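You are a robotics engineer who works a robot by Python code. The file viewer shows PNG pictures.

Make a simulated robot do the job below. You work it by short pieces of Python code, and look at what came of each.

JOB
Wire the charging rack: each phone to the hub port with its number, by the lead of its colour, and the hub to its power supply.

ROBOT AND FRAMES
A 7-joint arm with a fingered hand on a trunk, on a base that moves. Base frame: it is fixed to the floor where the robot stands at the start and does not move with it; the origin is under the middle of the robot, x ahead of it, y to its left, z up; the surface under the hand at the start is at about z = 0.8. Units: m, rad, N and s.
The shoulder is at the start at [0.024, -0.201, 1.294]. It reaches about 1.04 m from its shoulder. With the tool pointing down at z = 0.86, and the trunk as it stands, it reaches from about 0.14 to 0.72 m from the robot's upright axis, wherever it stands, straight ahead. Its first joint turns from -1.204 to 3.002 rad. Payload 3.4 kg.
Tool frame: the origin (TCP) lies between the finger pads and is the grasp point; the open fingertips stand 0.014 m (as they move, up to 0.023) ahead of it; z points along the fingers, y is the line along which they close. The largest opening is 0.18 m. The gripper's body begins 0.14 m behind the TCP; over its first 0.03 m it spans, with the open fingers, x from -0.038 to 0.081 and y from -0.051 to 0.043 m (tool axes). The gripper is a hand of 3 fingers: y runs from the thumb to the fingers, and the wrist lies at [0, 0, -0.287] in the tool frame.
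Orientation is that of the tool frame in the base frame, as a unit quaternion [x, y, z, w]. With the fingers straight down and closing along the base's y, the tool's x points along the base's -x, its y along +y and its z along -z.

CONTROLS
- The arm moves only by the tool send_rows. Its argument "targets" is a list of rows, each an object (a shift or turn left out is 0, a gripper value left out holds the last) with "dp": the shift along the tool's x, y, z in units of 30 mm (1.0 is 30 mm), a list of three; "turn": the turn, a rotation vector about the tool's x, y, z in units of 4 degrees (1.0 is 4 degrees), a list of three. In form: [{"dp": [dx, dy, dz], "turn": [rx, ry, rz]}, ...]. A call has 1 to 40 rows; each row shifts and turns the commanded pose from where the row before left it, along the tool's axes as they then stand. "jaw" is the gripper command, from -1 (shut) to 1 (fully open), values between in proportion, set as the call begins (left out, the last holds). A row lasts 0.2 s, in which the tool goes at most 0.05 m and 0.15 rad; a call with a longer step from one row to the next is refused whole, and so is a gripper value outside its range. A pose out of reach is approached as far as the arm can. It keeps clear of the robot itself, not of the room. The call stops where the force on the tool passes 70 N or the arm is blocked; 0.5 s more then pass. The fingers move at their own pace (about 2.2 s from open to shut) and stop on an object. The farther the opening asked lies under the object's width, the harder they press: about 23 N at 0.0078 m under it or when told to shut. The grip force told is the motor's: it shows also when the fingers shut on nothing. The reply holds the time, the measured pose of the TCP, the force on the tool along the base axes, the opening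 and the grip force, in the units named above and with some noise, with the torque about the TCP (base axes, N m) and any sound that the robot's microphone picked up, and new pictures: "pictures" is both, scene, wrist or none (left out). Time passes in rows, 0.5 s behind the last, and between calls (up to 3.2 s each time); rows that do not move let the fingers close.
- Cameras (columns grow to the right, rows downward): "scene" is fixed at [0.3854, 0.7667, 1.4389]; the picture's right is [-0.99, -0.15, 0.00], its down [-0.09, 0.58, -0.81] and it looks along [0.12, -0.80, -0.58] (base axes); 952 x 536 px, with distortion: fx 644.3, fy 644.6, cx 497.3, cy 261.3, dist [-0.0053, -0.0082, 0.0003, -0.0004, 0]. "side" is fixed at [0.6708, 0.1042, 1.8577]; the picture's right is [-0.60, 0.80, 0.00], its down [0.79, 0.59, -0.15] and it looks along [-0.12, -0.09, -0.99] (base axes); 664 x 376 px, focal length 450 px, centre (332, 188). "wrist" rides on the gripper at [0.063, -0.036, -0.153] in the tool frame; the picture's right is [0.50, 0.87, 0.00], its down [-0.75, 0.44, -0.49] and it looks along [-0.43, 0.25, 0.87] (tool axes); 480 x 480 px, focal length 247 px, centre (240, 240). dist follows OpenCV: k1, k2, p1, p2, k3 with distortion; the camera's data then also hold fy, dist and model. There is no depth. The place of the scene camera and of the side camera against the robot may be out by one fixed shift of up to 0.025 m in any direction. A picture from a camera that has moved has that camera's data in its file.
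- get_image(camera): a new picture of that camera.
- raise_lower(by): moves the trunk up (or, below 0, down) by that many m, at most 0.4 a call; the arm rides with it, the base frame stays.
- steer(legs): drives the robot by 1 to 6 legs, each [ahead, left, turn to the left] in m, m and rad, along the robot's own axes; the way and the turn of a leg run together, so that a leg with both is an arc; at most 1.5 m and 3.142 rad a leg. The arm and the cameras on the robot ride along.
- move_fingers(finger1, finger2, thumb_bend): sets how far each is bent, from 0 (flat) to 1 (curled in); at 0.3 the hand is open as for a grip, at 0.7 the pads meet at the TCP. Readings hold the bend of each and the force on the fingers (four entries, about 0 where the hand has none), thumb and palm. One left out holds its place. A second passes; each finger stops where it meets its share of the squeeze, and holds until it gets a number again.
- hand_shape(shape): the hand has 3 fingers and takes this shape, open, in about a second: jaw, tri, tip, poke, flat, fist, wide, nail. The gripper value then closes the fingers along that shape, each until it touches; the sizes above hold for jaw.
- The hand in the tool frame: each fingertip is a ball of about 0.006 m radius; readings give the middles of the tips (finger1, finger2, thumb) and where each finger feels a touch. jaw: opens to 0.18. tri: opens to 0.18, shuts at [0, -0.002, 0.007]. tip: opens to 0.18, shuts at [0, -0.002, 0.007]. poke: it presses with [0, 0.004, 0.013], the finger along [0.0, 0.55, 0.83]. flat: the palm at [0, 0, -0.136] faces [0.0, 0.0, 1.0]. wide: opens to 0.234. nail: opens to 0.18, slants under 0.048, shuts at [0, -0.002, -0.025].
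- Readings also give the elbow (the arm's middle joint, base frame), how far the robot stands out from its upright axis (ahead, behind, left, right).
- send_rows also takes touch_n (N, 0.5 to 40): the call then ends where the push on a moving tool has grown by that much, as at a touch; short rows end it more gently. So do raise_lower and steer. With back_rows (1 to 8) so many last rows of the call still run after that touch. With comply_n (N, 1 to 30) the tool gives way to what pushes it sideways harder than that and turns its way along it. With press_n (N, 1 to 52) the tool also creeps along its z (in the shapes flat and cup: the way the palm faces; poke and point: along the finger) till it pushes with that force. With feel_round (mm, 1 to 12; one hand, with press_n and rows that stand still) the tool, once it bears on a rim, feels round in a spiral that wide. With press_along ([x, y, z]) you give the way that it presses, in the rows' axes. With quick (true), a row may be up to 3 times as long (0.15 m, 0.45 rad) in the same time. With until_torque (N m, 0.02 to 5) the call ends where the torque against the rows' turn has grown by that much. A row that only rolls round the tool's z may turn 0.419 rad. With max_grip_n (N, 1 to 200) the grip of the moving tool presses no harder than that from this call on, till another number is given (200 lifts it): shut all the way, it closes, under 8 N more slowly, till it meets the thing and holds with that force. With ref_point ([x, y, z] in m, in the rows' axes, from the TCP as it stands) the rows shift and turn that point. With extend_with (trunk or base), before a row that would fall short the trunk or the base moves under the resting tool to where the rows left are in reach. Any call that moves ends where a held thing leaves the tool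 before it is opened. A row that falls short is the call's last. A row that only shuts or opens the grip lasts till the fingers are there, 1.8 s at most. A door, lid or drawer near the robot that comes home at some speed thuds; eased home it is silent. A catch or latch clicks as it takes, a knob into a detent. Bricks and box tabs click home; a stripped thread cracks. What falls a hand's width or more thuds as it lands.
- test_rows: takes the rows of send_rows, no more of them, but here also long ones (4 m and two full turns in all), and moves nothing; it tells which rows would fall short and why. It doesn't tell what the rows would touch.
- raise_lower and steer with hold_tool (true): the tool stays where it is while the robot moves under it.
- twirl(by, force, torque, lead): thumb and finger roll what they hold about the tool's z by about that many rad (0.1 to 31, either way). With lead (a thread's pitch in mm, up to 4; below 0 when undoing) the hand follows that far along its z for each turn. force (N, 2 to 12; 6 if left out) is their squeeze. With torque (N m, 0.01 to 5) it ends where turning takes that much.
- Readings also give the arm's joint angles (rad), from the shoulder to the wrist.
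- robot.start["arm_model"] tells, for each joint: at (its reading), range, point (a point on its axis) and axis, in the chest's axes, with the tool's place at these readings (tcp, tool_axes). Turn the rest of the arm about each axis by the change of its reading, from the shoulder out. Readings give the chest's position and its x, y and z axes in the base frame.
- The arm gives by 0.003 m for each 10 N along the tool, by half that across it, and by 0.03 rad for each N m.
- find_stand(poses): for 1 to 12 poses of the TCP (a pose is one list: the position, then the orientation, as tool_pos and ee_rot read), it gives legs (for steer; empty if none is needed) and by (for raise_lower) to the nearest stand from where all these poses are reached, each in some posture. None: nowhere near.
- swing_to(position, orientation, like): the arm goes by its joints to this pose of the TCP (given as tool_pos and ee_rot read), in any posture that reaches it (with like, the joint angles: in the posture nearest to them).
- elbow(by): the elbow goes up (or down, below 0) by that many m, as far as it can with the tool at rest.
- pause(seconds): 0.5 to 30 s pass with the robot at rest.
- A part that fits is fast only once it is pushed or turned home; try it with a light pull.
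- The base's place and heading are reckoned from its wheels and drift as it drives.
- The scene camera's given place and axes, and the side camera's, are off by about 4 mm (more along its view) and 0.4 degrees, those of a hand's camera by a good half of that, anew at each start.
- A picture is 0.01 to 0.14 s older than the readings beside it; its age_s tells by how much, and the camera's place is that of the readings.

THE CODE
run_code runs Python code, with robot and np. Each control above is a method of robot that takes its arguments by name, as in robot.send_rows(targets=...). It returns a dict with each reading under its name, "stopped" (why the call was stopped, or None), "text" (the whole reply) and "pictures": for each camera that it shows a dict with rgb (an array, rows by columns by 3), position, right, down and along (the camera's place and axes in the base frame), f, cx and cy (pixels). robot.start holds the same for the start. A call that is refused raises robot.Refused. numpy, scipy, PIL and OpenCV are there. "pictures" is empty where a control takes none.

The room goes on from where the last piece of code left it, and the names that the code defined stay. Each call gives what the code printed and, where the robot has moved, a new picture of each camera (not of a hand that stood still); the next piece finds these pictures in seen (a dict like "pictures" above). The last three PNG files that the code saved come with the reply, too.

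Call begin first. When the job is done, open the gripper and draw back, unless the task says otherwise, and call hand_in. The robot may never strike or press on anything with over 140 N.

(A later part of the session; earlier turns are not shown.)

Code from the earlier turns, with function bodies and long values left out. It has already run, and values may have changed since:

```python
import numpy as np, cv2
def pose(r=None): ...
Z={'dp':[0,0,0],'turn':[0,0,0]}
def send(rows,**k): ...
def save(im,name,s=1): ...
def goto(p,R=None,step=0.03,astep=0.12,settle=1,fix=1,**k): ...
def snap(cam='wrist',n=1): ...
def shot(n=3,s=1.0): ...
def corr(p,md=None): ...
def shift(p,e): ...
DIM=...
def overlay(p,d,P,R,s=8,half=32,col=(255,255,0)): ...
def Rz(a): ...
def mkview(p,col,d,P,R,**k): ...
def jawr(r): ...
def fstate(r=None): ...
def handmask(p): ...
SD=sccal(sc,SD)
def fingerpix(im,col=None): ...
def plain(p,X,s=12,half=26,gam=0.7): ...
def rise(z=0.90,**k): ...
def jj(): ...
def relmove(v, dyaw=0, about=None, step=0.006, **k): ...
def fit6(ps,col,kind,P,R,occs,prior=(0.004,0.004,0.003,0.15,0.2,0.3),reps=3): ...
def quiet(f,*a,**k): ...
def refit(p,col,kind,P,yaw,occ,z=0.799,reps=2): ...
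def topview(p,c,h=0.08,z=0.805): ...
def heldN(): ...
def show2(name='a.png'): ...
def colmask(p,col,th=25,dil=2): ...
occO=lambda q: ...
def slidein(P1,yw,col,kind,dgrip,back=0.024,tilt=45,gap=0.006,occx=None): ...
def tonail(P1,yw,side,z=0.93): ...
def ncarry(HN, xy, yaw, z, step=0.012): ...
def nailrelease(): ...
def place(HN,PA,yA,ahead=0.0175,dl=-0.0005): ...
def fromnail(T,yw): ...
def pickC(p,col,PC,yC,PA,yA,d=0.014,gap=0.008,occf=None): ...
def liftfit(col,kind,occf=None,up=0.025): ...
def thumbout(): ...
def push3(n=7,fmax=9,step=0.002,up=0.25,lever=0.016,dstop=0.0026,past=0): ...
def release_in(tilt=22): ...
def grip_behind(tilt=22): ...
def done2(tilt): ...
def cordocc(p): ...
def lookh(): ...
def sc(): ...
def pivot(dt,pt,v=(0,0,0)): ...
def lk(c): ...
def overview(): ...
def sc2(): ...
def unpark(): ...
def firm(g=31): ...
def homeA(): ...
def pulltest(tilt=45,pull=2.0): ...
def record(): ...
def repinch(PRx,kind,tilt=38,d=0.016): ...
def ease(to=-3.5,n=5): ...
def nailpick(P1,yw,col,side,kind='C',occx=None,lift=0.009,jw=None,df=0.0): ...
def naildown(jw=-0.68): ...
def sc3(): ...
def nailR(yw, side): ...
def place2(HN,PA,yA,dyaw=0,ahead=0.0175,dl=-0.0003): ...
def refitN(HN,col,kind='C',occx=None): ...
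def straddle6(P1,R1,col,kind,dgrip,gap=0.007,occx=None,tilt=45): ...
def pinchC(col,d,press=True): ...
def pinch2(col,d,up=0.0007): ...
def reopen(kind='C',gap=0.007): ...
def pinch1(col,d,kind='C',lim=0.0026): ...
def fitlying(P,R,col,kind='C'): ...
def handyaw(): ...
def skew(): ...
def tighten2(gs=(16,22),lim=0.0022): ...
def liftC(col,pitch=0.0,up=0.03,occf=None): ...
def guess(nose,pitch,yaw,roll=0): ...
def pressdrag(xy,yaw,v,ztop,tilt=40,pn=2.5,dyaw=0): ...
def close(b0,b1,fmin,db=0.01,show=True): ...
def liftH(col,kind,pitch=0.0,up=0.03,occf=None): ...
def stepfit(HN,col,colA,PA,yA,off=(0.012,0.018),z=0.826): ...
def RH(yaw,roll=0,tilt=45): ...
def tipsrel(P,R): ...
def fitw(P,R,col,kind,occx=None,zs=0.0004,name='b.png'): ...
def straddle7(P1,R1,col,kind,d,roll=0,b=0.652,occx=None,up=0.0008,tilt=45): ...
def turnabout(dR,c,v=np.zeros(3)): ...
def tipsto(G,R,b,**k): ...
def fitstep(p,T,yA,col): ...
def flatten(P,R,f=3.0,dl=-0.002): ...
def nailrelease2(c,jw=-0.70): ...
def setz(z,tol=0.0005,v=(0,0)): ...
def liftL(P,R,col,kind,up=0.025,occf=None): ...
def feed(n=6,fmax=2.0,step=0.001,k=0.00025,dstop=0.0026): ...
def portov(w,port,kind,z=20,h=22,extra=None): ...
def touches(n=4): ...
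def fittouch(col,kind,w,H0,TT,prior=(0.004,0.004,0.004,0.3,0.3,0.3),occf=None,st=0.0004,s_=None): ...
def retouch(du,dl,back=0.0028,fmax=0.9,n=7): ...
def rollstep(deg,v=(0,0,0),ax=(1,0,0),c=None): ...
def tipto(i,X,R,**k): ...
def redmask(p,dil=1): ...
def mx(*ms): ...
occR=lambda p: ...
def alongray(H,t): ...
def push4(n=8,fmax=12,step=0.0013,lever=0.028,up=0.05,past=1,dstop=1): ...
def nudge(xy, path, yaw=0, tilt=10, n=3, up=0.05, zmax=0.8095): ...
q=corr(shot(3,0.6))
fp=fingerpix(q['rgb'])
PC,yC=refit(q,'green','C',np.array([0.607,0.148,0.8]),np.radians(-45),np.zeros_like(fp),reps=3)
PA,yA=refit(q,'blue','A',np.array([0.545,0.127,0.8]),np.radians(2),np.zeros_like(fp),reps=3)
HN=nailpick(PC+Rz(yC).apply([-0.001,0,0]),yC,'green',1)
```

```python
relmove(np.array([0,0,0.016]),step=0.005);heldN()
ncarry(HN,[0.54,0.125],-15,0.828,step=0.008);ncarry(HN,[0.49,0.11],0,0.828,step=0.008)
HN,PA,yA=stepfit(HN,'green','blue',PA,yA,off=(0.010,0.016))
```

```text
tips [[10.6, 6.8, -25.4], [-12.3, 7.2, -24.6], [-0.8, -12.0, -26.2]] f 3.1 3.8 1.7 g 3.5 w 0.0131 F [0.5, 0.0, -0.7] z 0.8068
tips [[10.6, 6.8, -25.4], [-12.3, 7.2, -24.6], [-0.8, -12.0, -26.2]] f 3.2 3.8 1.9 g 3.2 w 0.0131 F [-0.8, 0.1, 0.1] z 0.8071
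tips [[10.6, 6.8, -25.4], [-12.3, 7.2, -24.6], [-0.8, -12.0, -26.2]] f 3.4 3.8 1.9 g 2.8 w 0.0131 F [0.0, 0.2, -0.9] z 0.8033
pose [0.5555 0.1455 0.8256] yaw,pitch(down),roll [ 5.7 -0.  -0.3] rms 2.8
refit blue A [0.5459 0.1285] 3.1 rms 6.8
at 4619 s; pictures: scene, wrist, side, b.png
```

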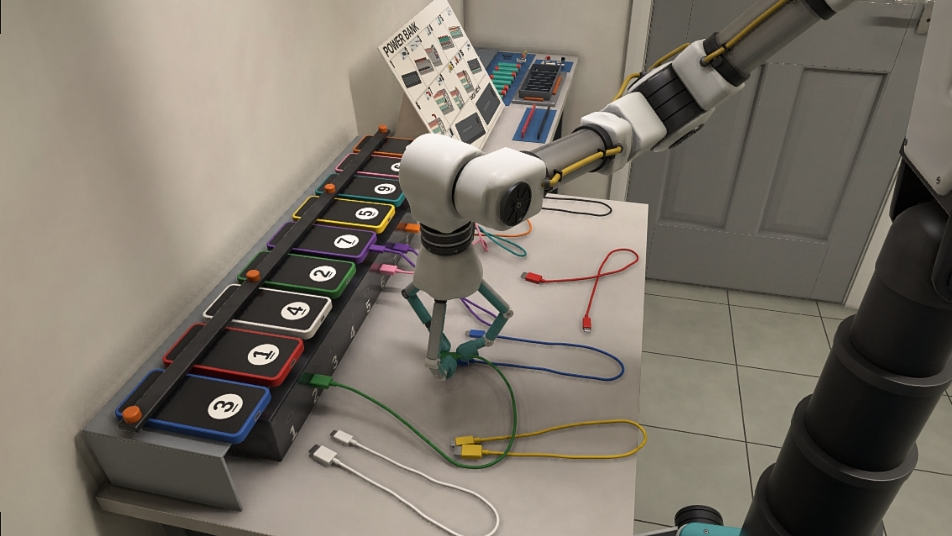

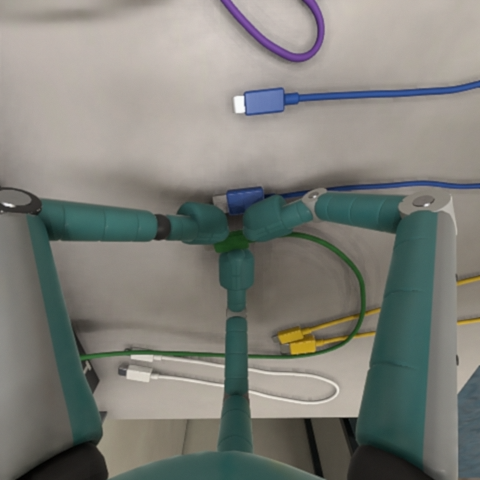

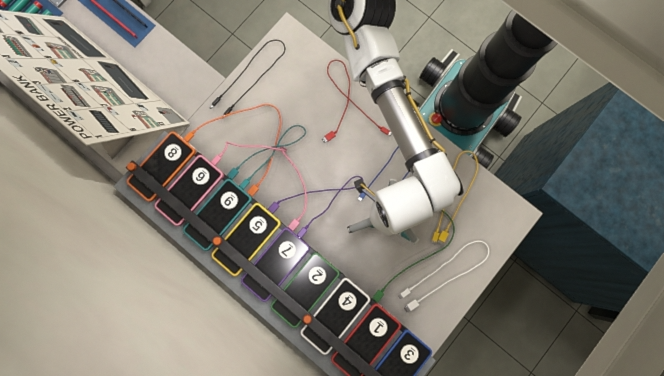

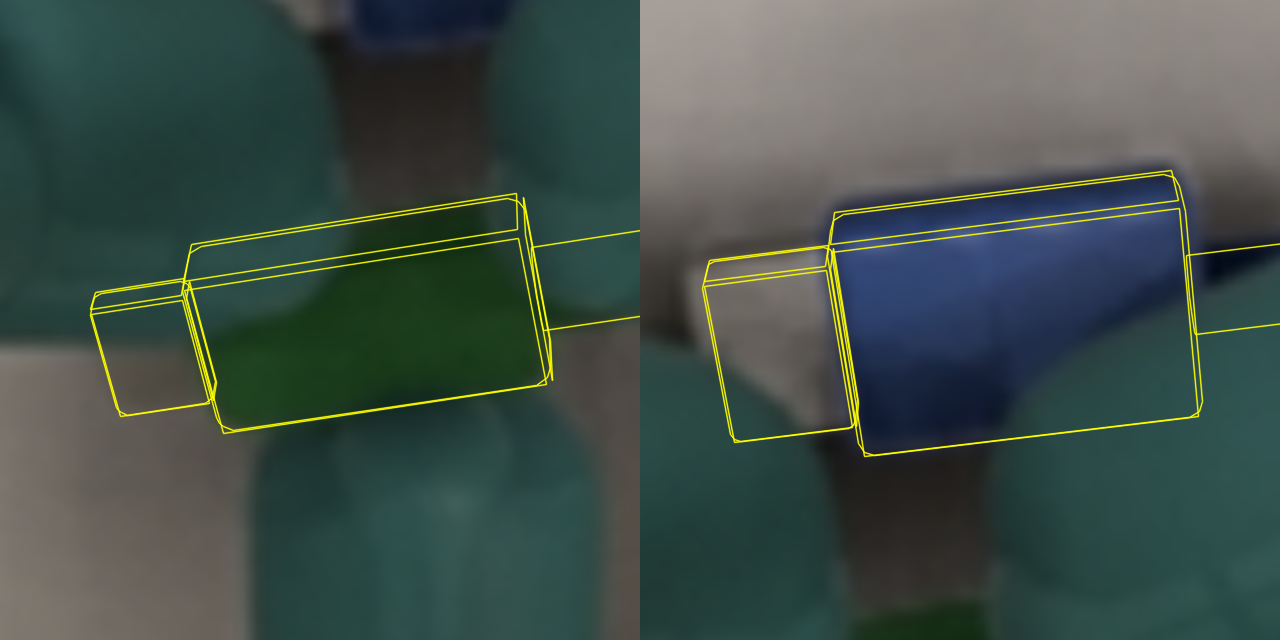

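```python
def colmask(p,col,dil=1):
    a=p['rgb'].astype(float);r,g,b=a[...,0],a[...,1],a[...,2]
    m={'red':(g<0.52*r)&(b<0.55*r),'blue':(b>1.25*r)&(b>1.15*g),'yellow':(b<0.6*g)&(r>g)&(g>0.6*r),'green':(g>1.25*r)&(g>1.2*b)}[col].astype(np.uint8)
    return cv2.dilate(m,np.ones((2*dil+1,2*dil+1),np.uint8)) if dil else m
def fitstep2(p,T,yA,col,colA,ys=(-25,0,25)):
    s_=shift(snap('scene',5),SD);hm=handmask(p);occ=mx(hm,colmask(p,colA)) if colA!=col else hm;best=None
    for dy in ys:
        R=Rz(yA+np.radians(dy));P=np.r_[T[:2],0.8098]-Rz(yA).apply([0.012,0,0])+R.apply([0.012,0,0])
        P,R=quiet(fit6,[p],col,'C',P,R,[occ],prior=(0.004,0.004,0.0004,0.02,0.02,0.2))
        v=mkview(p,col,DIM['C'],P,R,occ=occ,margin=3);e=np.sqrt(np.mean(v.res(DIM['C'],P,R)**2));print(dy,P.round(4),np.degrees(R.as_euler('ZYX')[0]).round(1),round(e,1))
        if best is None or e<best[0]: best=(e,P,R)
    P,R=fit6([p,s_],col,'C',best[1],best[2],[occ,mx(fingerpix(s_['rgb']),colmask(s_,colA,0)) if colA!=col else fingerpix(s_['rgb'])],prior=(0.003,0.003,0.0005,0.08,0.06,0.1))
    save(np.hstack([overlay(p,DIM['C'],P,R,12,27),plain(p,P-R.apply([0.008,0,0]),12,27),overlay(s_,DIM['C'],P,R,12,27)]),'c.png');return P,R
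T=place(HN,PA,yA,ahead=-0.007,dl=0)
nailrelease2(T-Rz(yA).apply([0.01,0,0])+[0,0,0.008])
p=fromnail(T,yA);P4,R4=fitstep2(p,T,yA,'green','blue');print(PA,np.degrees(yA),T)
```

```text
tips [[10.6, 6.8, -25.4], [-12.3, 7.2, -24.6], [-0.8, -12.0, -26.2]] f 3.2 3.7 1.8 g 3.5 w 0.0131 F [0.3, 0.1, 0.1] z 0.797
off [-0.2 -1.2  0. ]
on step True [0.8151 0.8144 0.8159]
tips [[10.6, 6.8, -25.4], [-12.3, 7.2, -24.6], [-0.8, -12.0, -26.2]] f 3.1 4.0 2.1 g 3.6 w 0.0134 F [0.4, -0.11, 0.47] z 0.7897
tips [[16.6, 9.7, -24.6], [-16.9, 9.9, -24.9], [-0.2, -19.7, -24.4]] f 0.0 0.0 0.0 g 0.1 w 0.0269 F [-0.14, -0.11, -0.13] z 0.7902
-25 [0.5485 0.121  0.8099] -34.4 6.6
0 [0.5487 0.1209 0.8098] -34.8 6.5
25 [0.5477 0.125  0.8099] -16.3 11.2
pose [0.5476 0.1208 0.8107] yaw,pitch(down),roll [-34.9   1.4  -0.2] rms 6.5
[0.5459 0.1285 0.8025] 3.0973422148442595 [0.5389 0.1281 0.8025]
at 4644 s; pictures: scene, wrist, side, b.png, a.png, c.png
```

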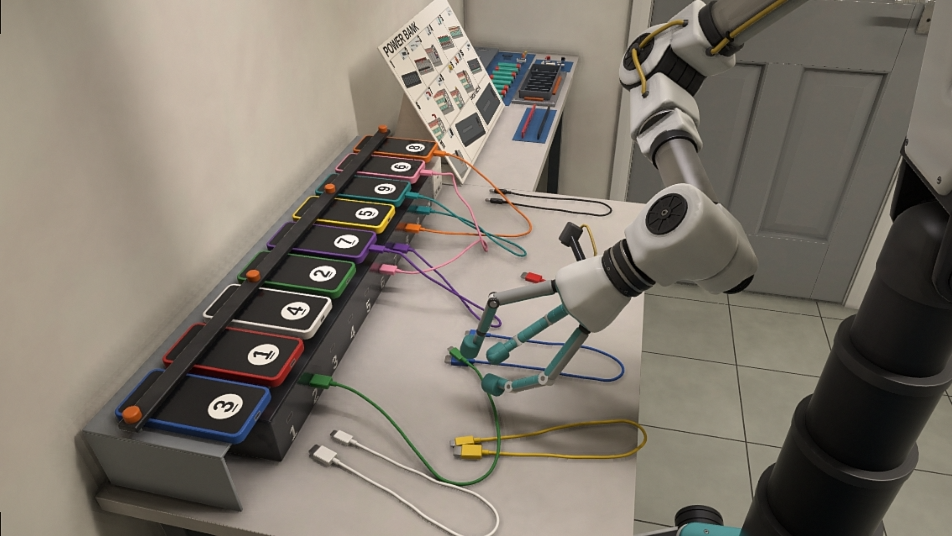

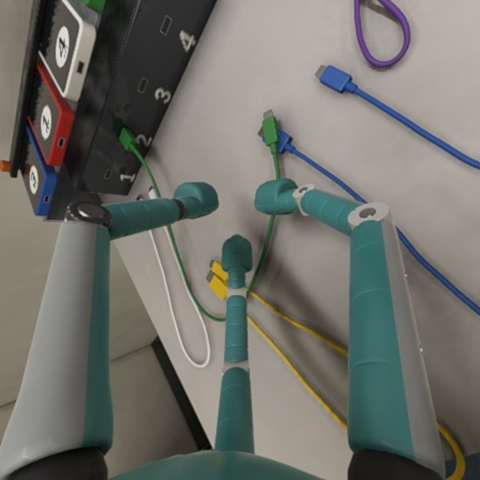

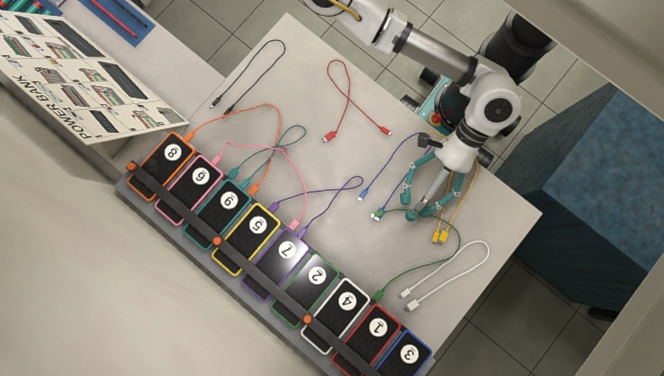

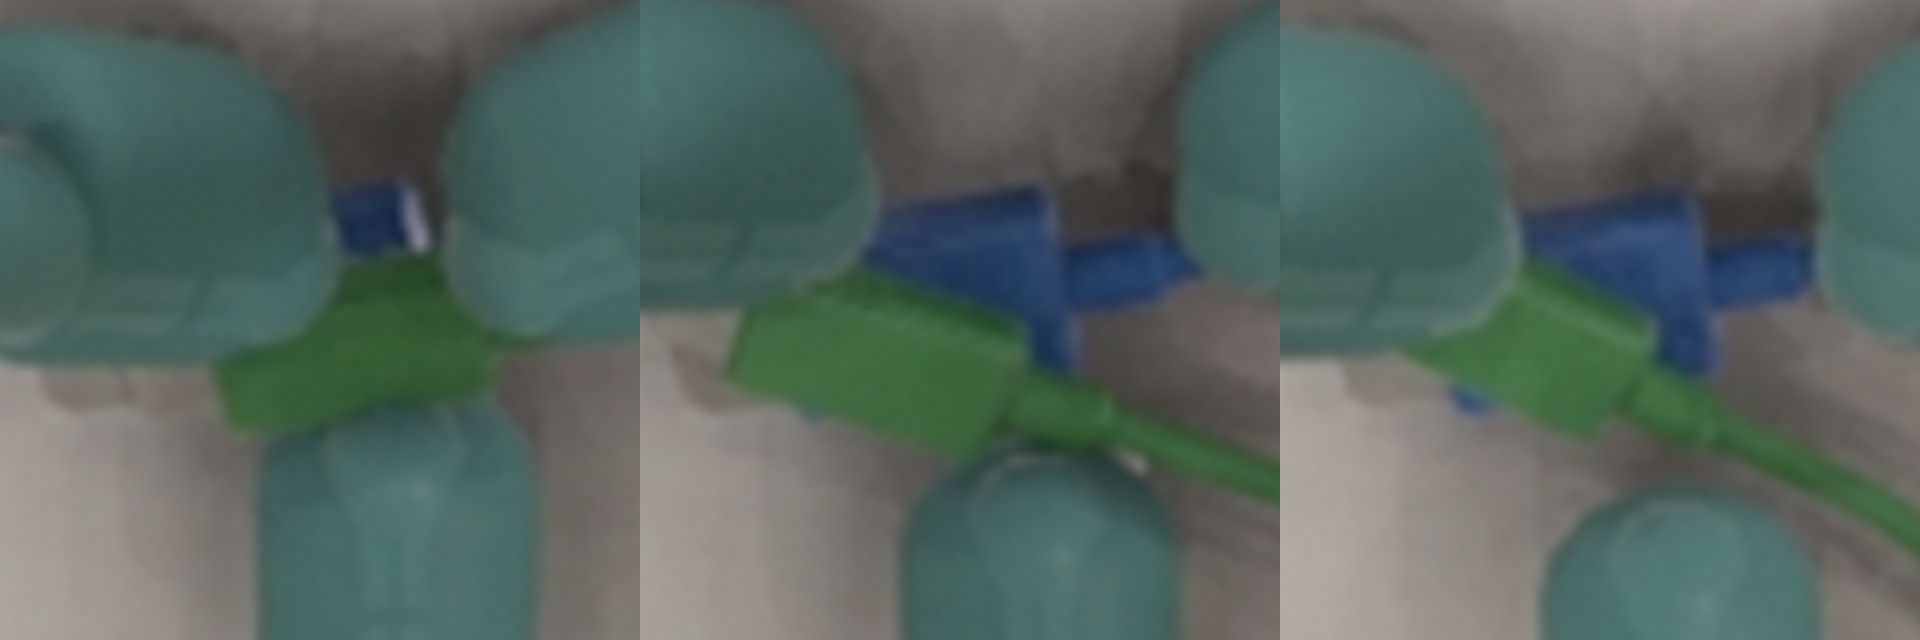

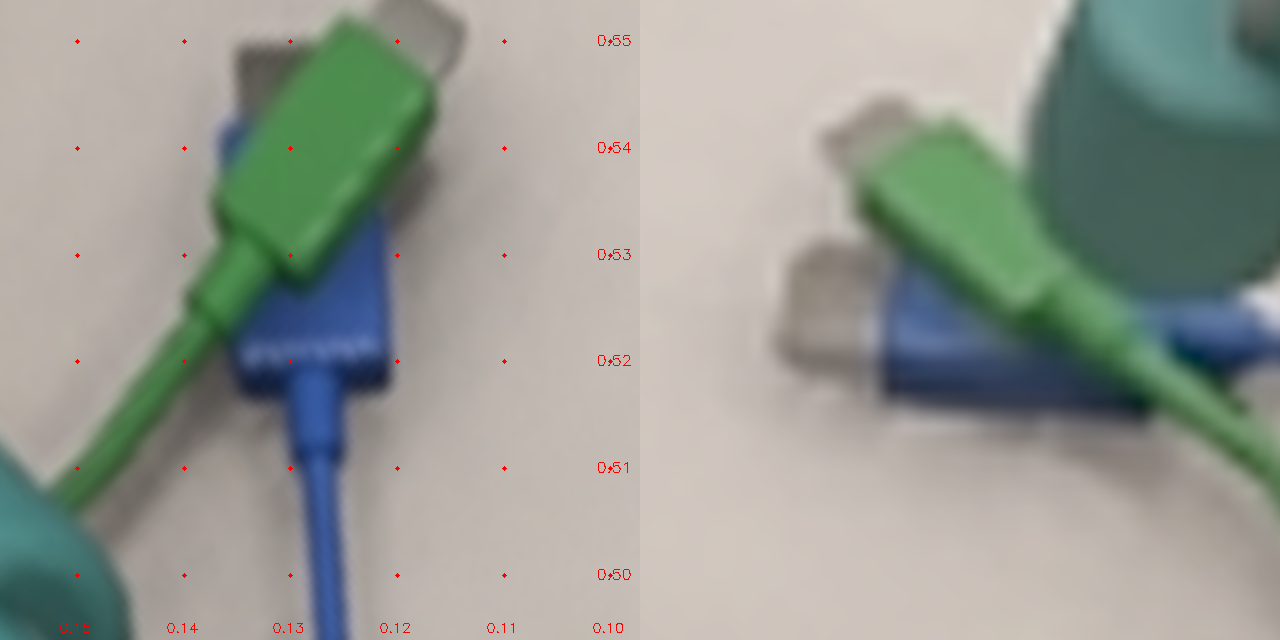

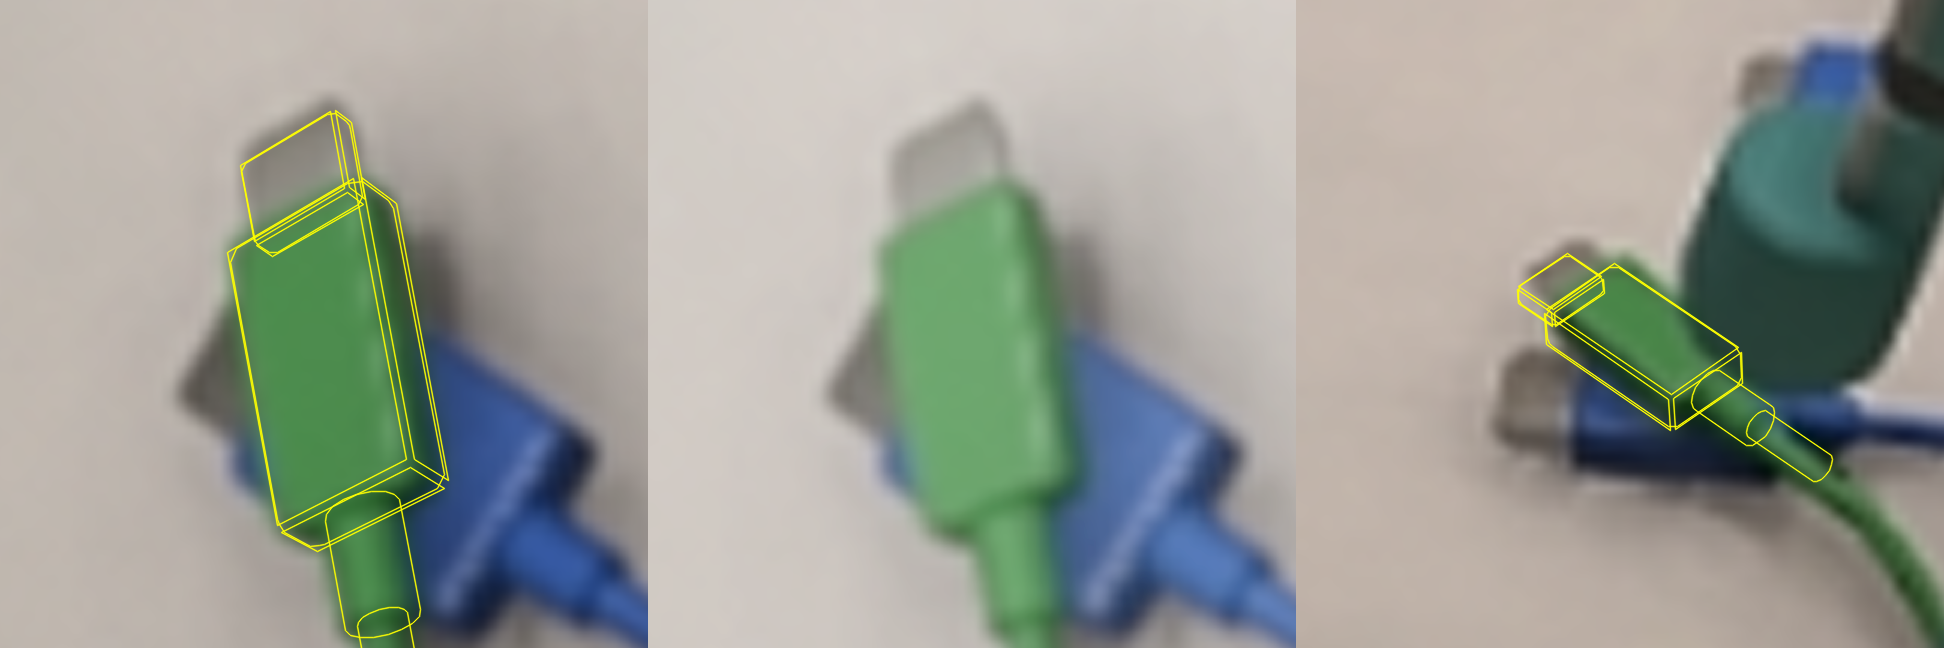

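```python
bluemask=lambda p:colmask(p,'blue')
P5,R5,t=straddle7(P4*[1,1,0]+[0,0,0.8098],R4,'green','C',0.0288,roll=-8,b=0.670,tilt=36,occx=bluemask,up=0.0003)
fstate();print(pose()[0]);jj()
```

```text
down True [0.8133 0.8112 0.9131]
pose [0.5446 0.1146 0.8098] yaw,pitch(down),roll [-42.    1.3  -1.5] rms 4.1
tips in plug frame [[-32.8, -12.0, 3.9], [-34.0, 12.7, 1.6]] tip z [0.814  0.8111]
Traceback (most recent call last):
  File "code458", line 3, in <module>
    P5,R5,t=straddle7(P4*[1,1,0]+[0,0,0.8098],R4,'green','C',0.0288,roll=-8,b=0.670,tilt=36,occx=bluemask,up=0.0003)
            ~~~~~~~~~^^^^^^^^^^^^^^^^^^^^^^^^^^^^^^^^^^^^^^^^^^^^^^^^^^^^^^^^^^^^^^^^^^^^^^^^^^^^^^^^^^^^^^^^^^^^^^^
Bad: touched high
at 4655 s; pictures: scene, wrist, side, b.png
```

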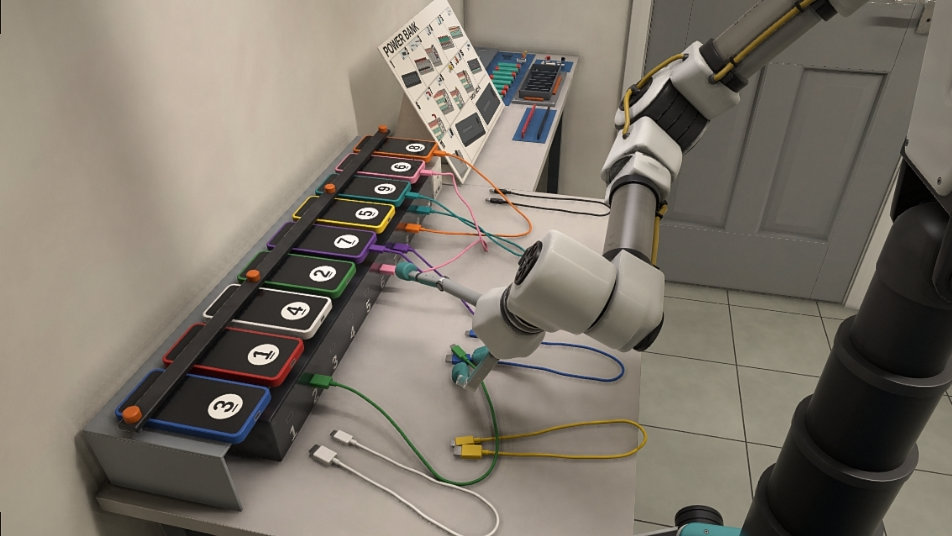

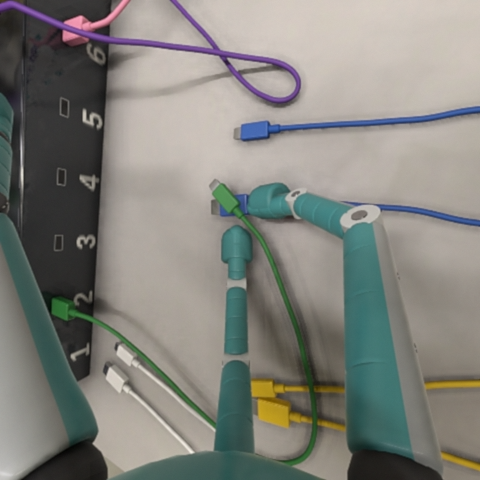

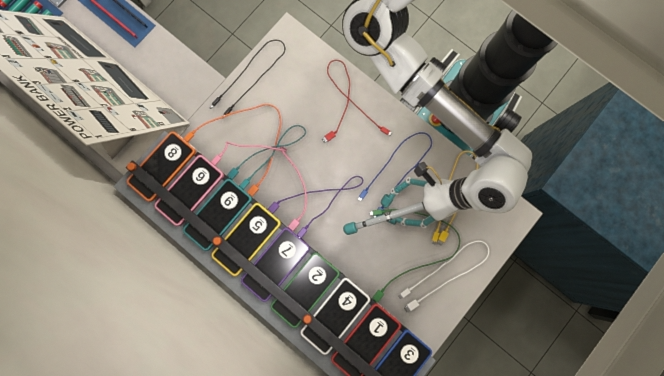

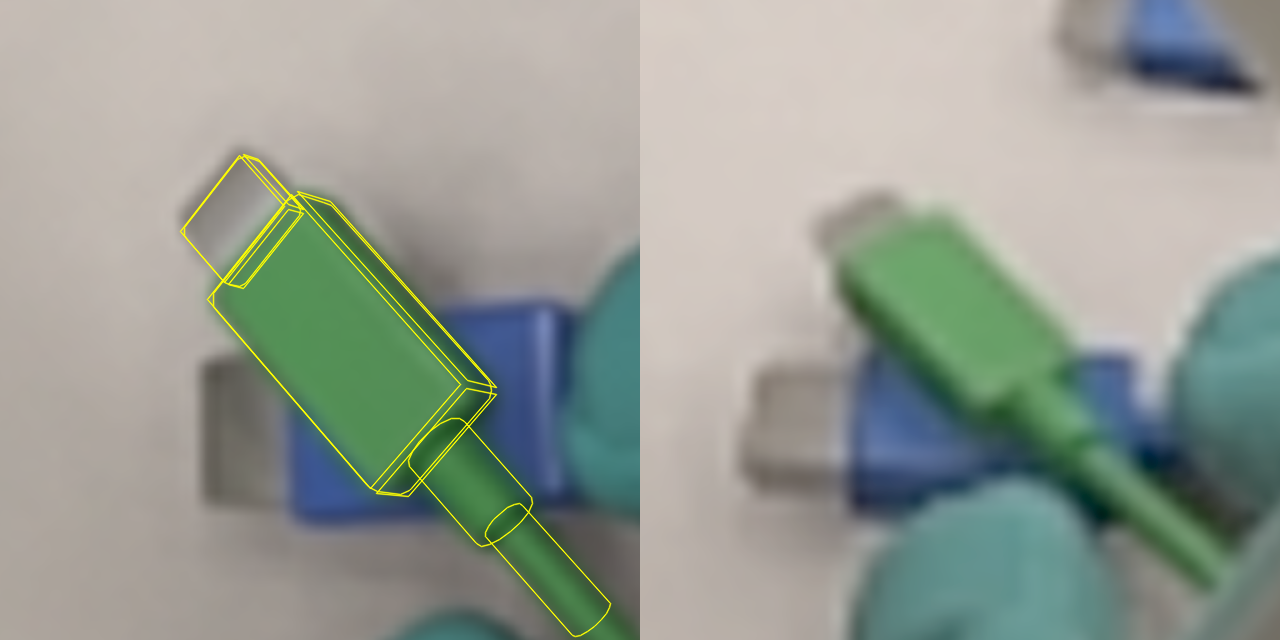

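```python
P,R=pose();goto(P+[0,0,0.03],R,fix=0,step=0.005);rise(0.88);send([Z]*6,jaw=jawr(0.021))
nudge([0.487,0.146],[(0.02,0.018),(0.02,0.018)],tilt=15,yaw=-10)
relmove(np.array([-0.02,0.03,0.015]));q=corr(shot(3,0.6));save(topview(q,np.array([0.55,0.14]),0.16,0.803),'a.png')
```

```text
down True [0.487  0.1452 0.8069]
None [0.3, 0.2, 0.1] [0.5053 0.1636 0.808 ]
None [-0.6, -1.3, 1.9] [0.5269 0.1819 0.807 ]
at 4677 s; pictures: scene, wrist, side, a.png
```

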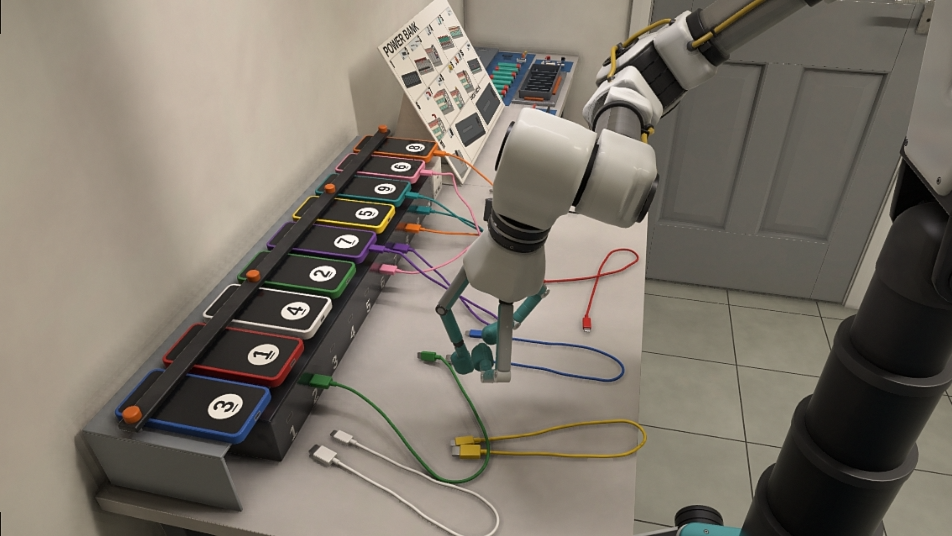

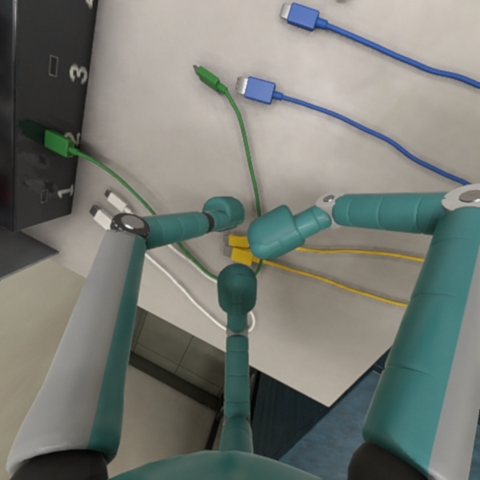

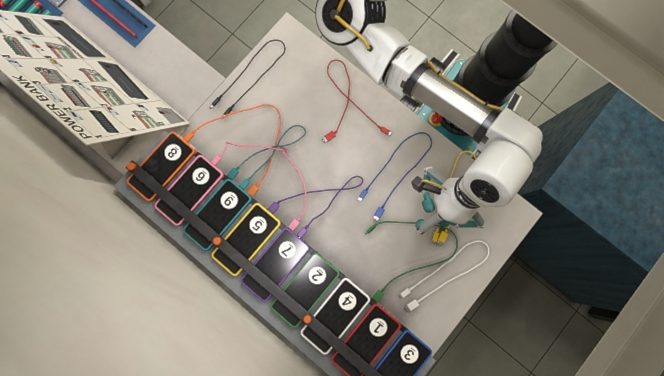

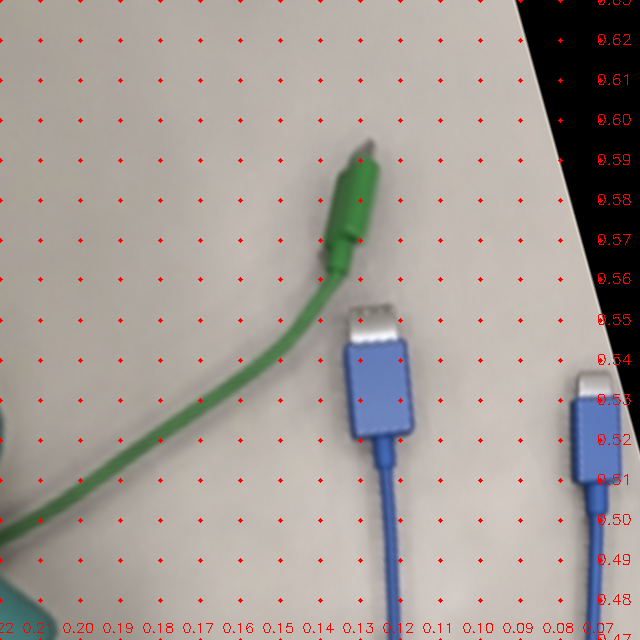

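```python
nudge([0.576,0.110],[(0.005,0.022),(0.010,0.022)],tilt=15,yaw=0)
relmove(np.array([-0.05,0.04,0.015]));q=corr(shot(3,0.6));save(topview(q,np.array([0.56,0.15]),0.16,0.803),'a.png')
```

```text
down True [0.576  0.1106 0.8066]
None [-0.5, 0.4, 0.1] [0.5811 0.1335 0.8073]
None [0.0, 0.4, 0.9] [0.5926 0.1551 0.807 ]
at 4695 s; pictures: scene, wrist, side, a.png
```

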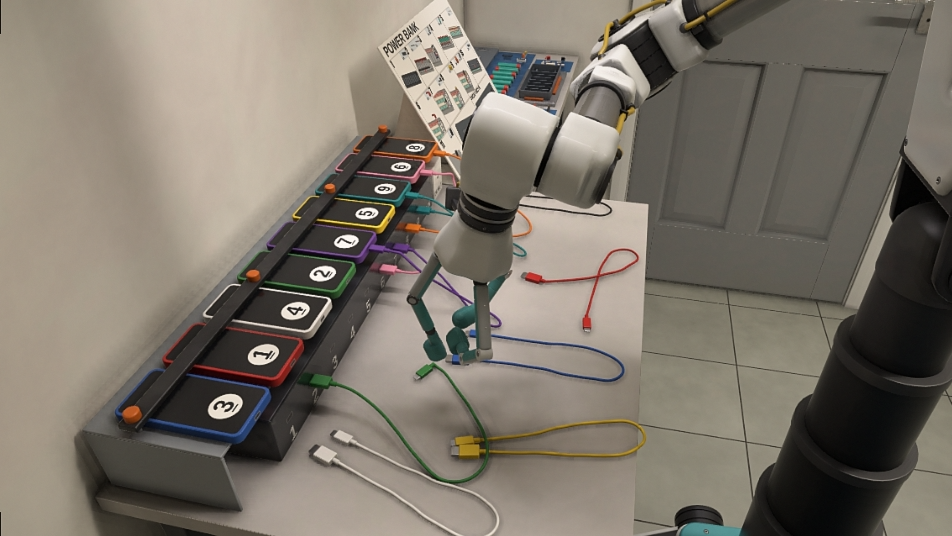

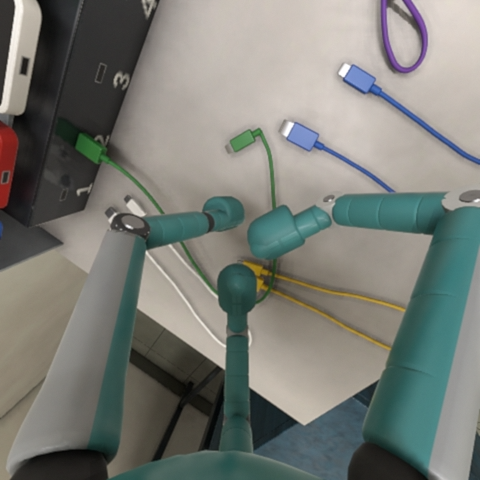

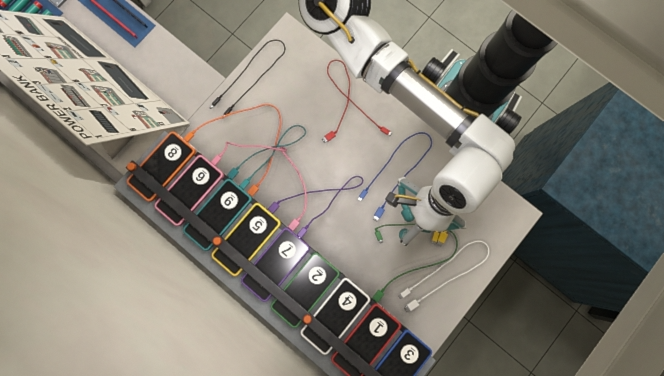

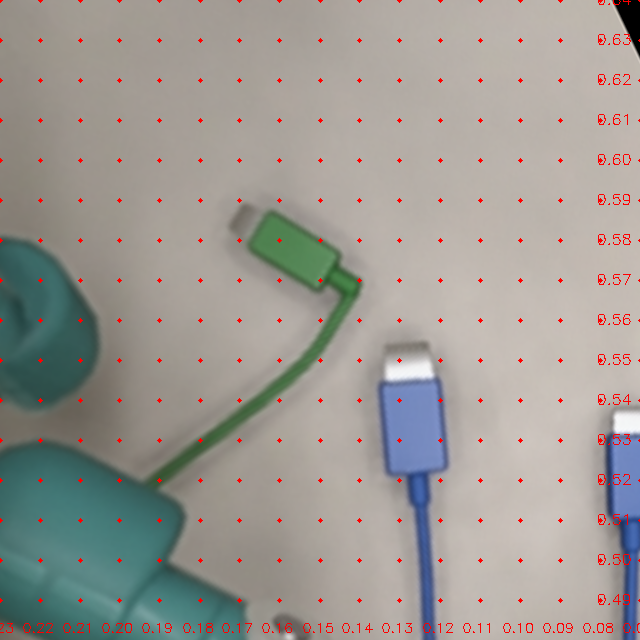

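```python
nudge([0.529,0.150],[(0.018,0.008),(0.018,0.012),(0.008,0.016)],tilt=15,yaw=0,up=0.03)
nudge([0.503,0.1375],[(0.018,-0.002),(0.014,-0.004)],tilt=15,yaw=0)
relmove(np.array([-0.02,0.06,0.015]));q=corr(shot(3,0.6));save(topview(q,np.array([0.57,0.15]),0.16,0.803),'a.png')
```

```text
down True [0.5292 0.1481 0.8073]
None [-1.1, 0.5, 0.3] [0.5488 0.154  0.807 ]
None [0.8, 0.3, -0.2] [0.5668 0.1687 0.8082]
stopped in row 5: th [-0.8, 0.2, -0.2] [0.5711 0.1773 0.8075]
down True [0.4985 0.1366 0.8064]
None [0.1, 0.0, -0.9] [0.5196 0.1378 0.8065]
None [-0.1, -0.7, 0.5] [0.5347 0.134  0.8072]
at 4722 s; pictures: scene, wrist, side, a.png
```

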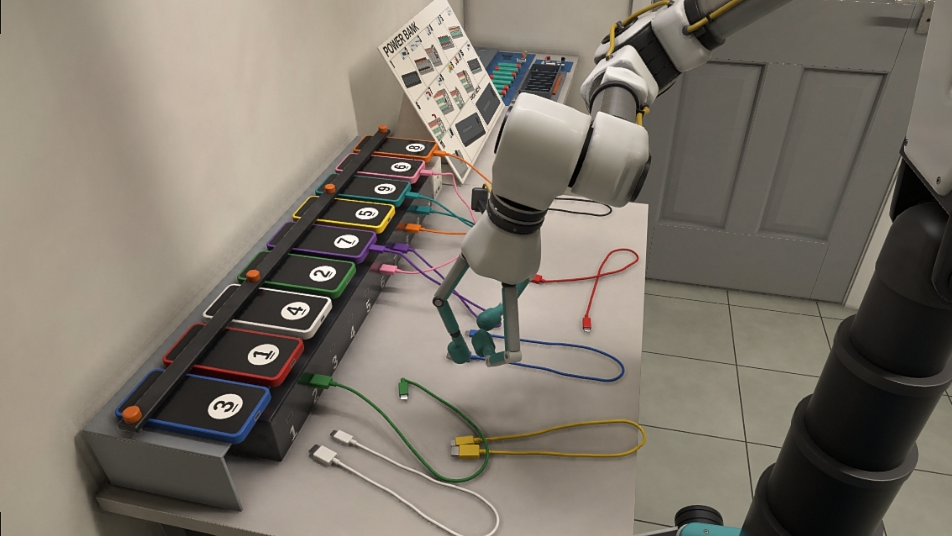

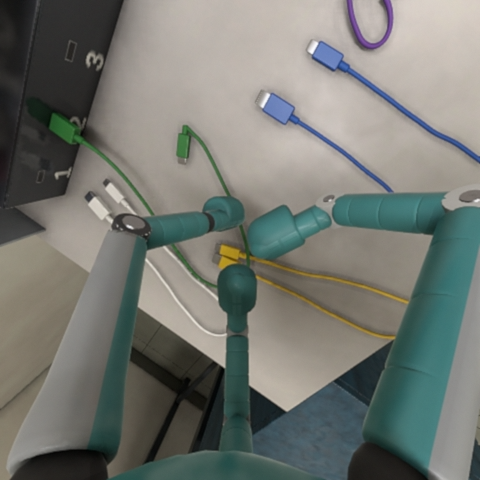

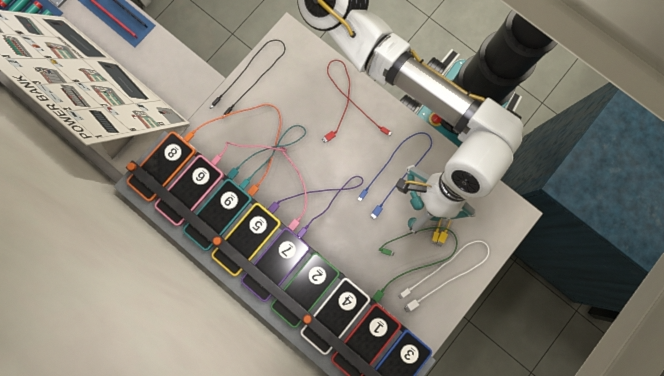

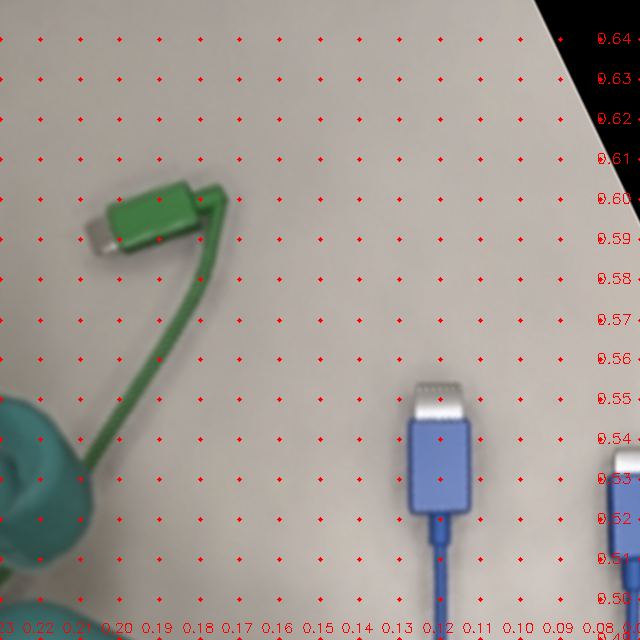

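```python
nudge([0.575,0.204],[(0.028,0.002),(0.02,-0.014),(0.003,-0.022),(-0.010,-0.013)],tilt=20,yaw=0,n=4)
relmove(np.array([-0.07,0.05,0.015]));q=corr(shot(3,0.6));save(topview(q,np.array([0.58,0.15]),0.16,0.803),'a.png')
```

```text
down True [0.5758 0.2039 0.8059]
None [-0.5, -0.3, -0.1] [0.605  0.2079 0.8072]
None [-0.4, -0.8, 2.7] [0.6226 0.1932 0.8071]
None [0.4, 0.7, 0.5] [0.6274 0.1701 0.8062]
None [-0.9, 0.1, 0.1] [0.6171 0.1565 0.8078]
at 4741 s; pictures: scene, wrist, side, a.png
```

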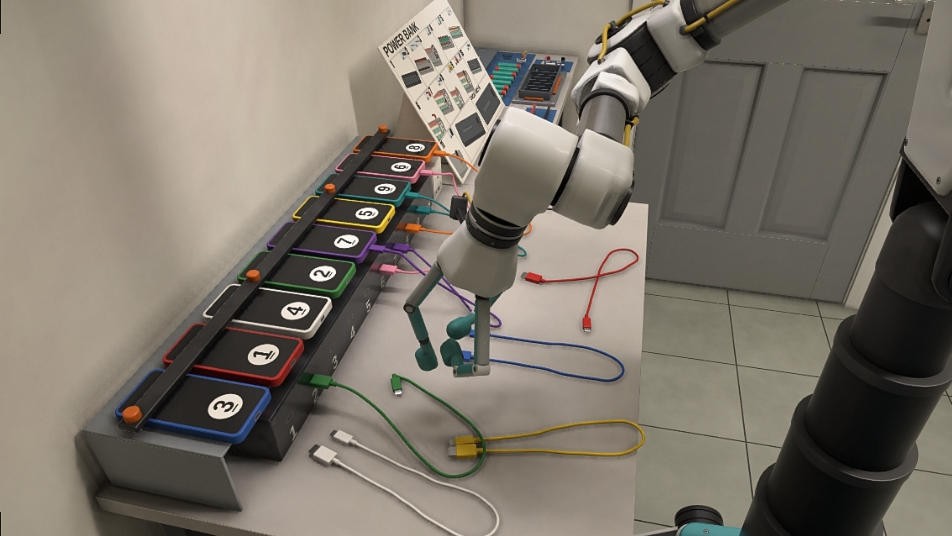

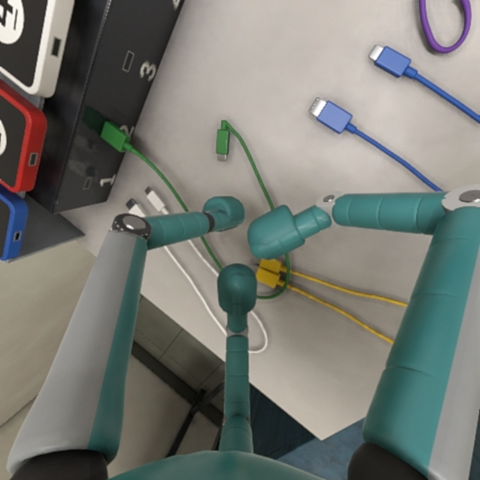

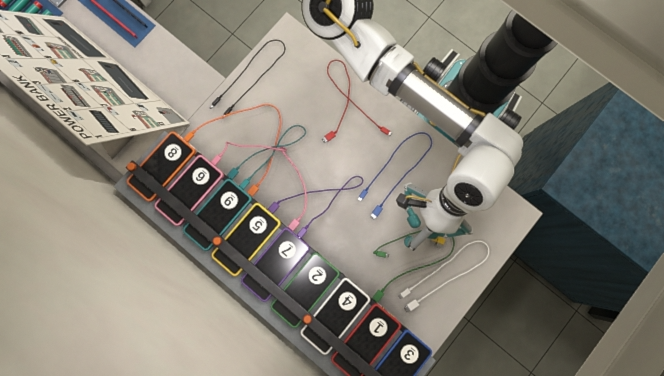

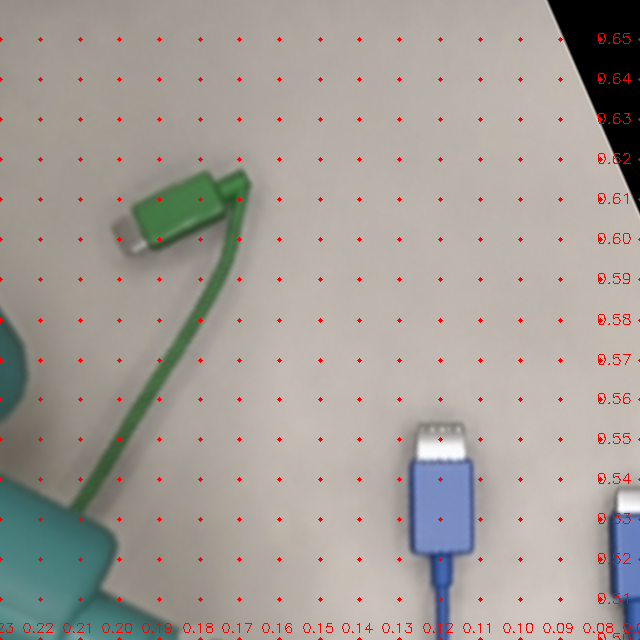

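```python
nudge([0.572,0.205],[(-0.012,-0.018),(-0.016,-0.020),(-0.008,-0.008)],tilt=15,yaw=0,n=4)
relmove(np.array([-0.01,0.04,0.015]));q=corr(shot(3,0.6));save(topview(q,np.array([0.57,0.15]),0.16,0.803),'a.png')
print(robot.start['arm_model'][6] if isinstance(robot.start['arm_model'],list) else {k:(v if k!='joints' else [j['range'] for j in v]) for k,v in robot.start['arm_model'].items()})
```

```text
down True [0.5743 0.204  0.8075]
None [0.1, 0.8, 0.1] [0.5628 0.1871 0.8078]
None [-0.4, -0.3, 0.5] [0.5485 0.1674 0.8091]
None [1.1, 0.2, 0.8] [0.5391 0.1581 0.8082]
{'at': [1.65998, 0.67108, -1.26083, 1.84411, -1.41476, 1.89787, 2.77839], 'range': [[-1.15192, 2.96706], [-0.40143, 2.56563], [-2.56563, 2.56563], [0.03491, 2.51327], [-2.86234, 2.86234], [-2.00713, 2.00713], [-3.00197, 3.00197]], 'point': [[0.0161, -0.1212, 0.001], [0.0161, -0.1961, 0.0013], [0.1062, -0.2679, 0.0099], [0.3342, -0.4113, 0.0413], [0.4008, -0.3232, 0.0833], [0.4185, -0.0853, 0.1597], [0.4196, -0.0857, 0.1047]], 'axis': [[-0.0001, -1.0, 0.0037], [0.092, -0.0037, -0.9957], [0.7798, -0.6215, 0.0744], [-0.2765, -0.2353, 0.9318], [0.3302, 0.8873, 0.3221], [-0.9345, 0.3554, -0.0208], [0.0198, -0.0065, -0.9998]], 'slides': [False, False, False, False, False, False, False], 'tcp': [0.4242, -0.0872, -0.1274], 'tool_axes': [[-0.9998, 0.0002, -0.0198], [0.0003, 1.0, -0.0065], [0.0198, -0.0065, -0.9998]]}
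at 4755 s; pictures: scene, wrist, side, a.png
```

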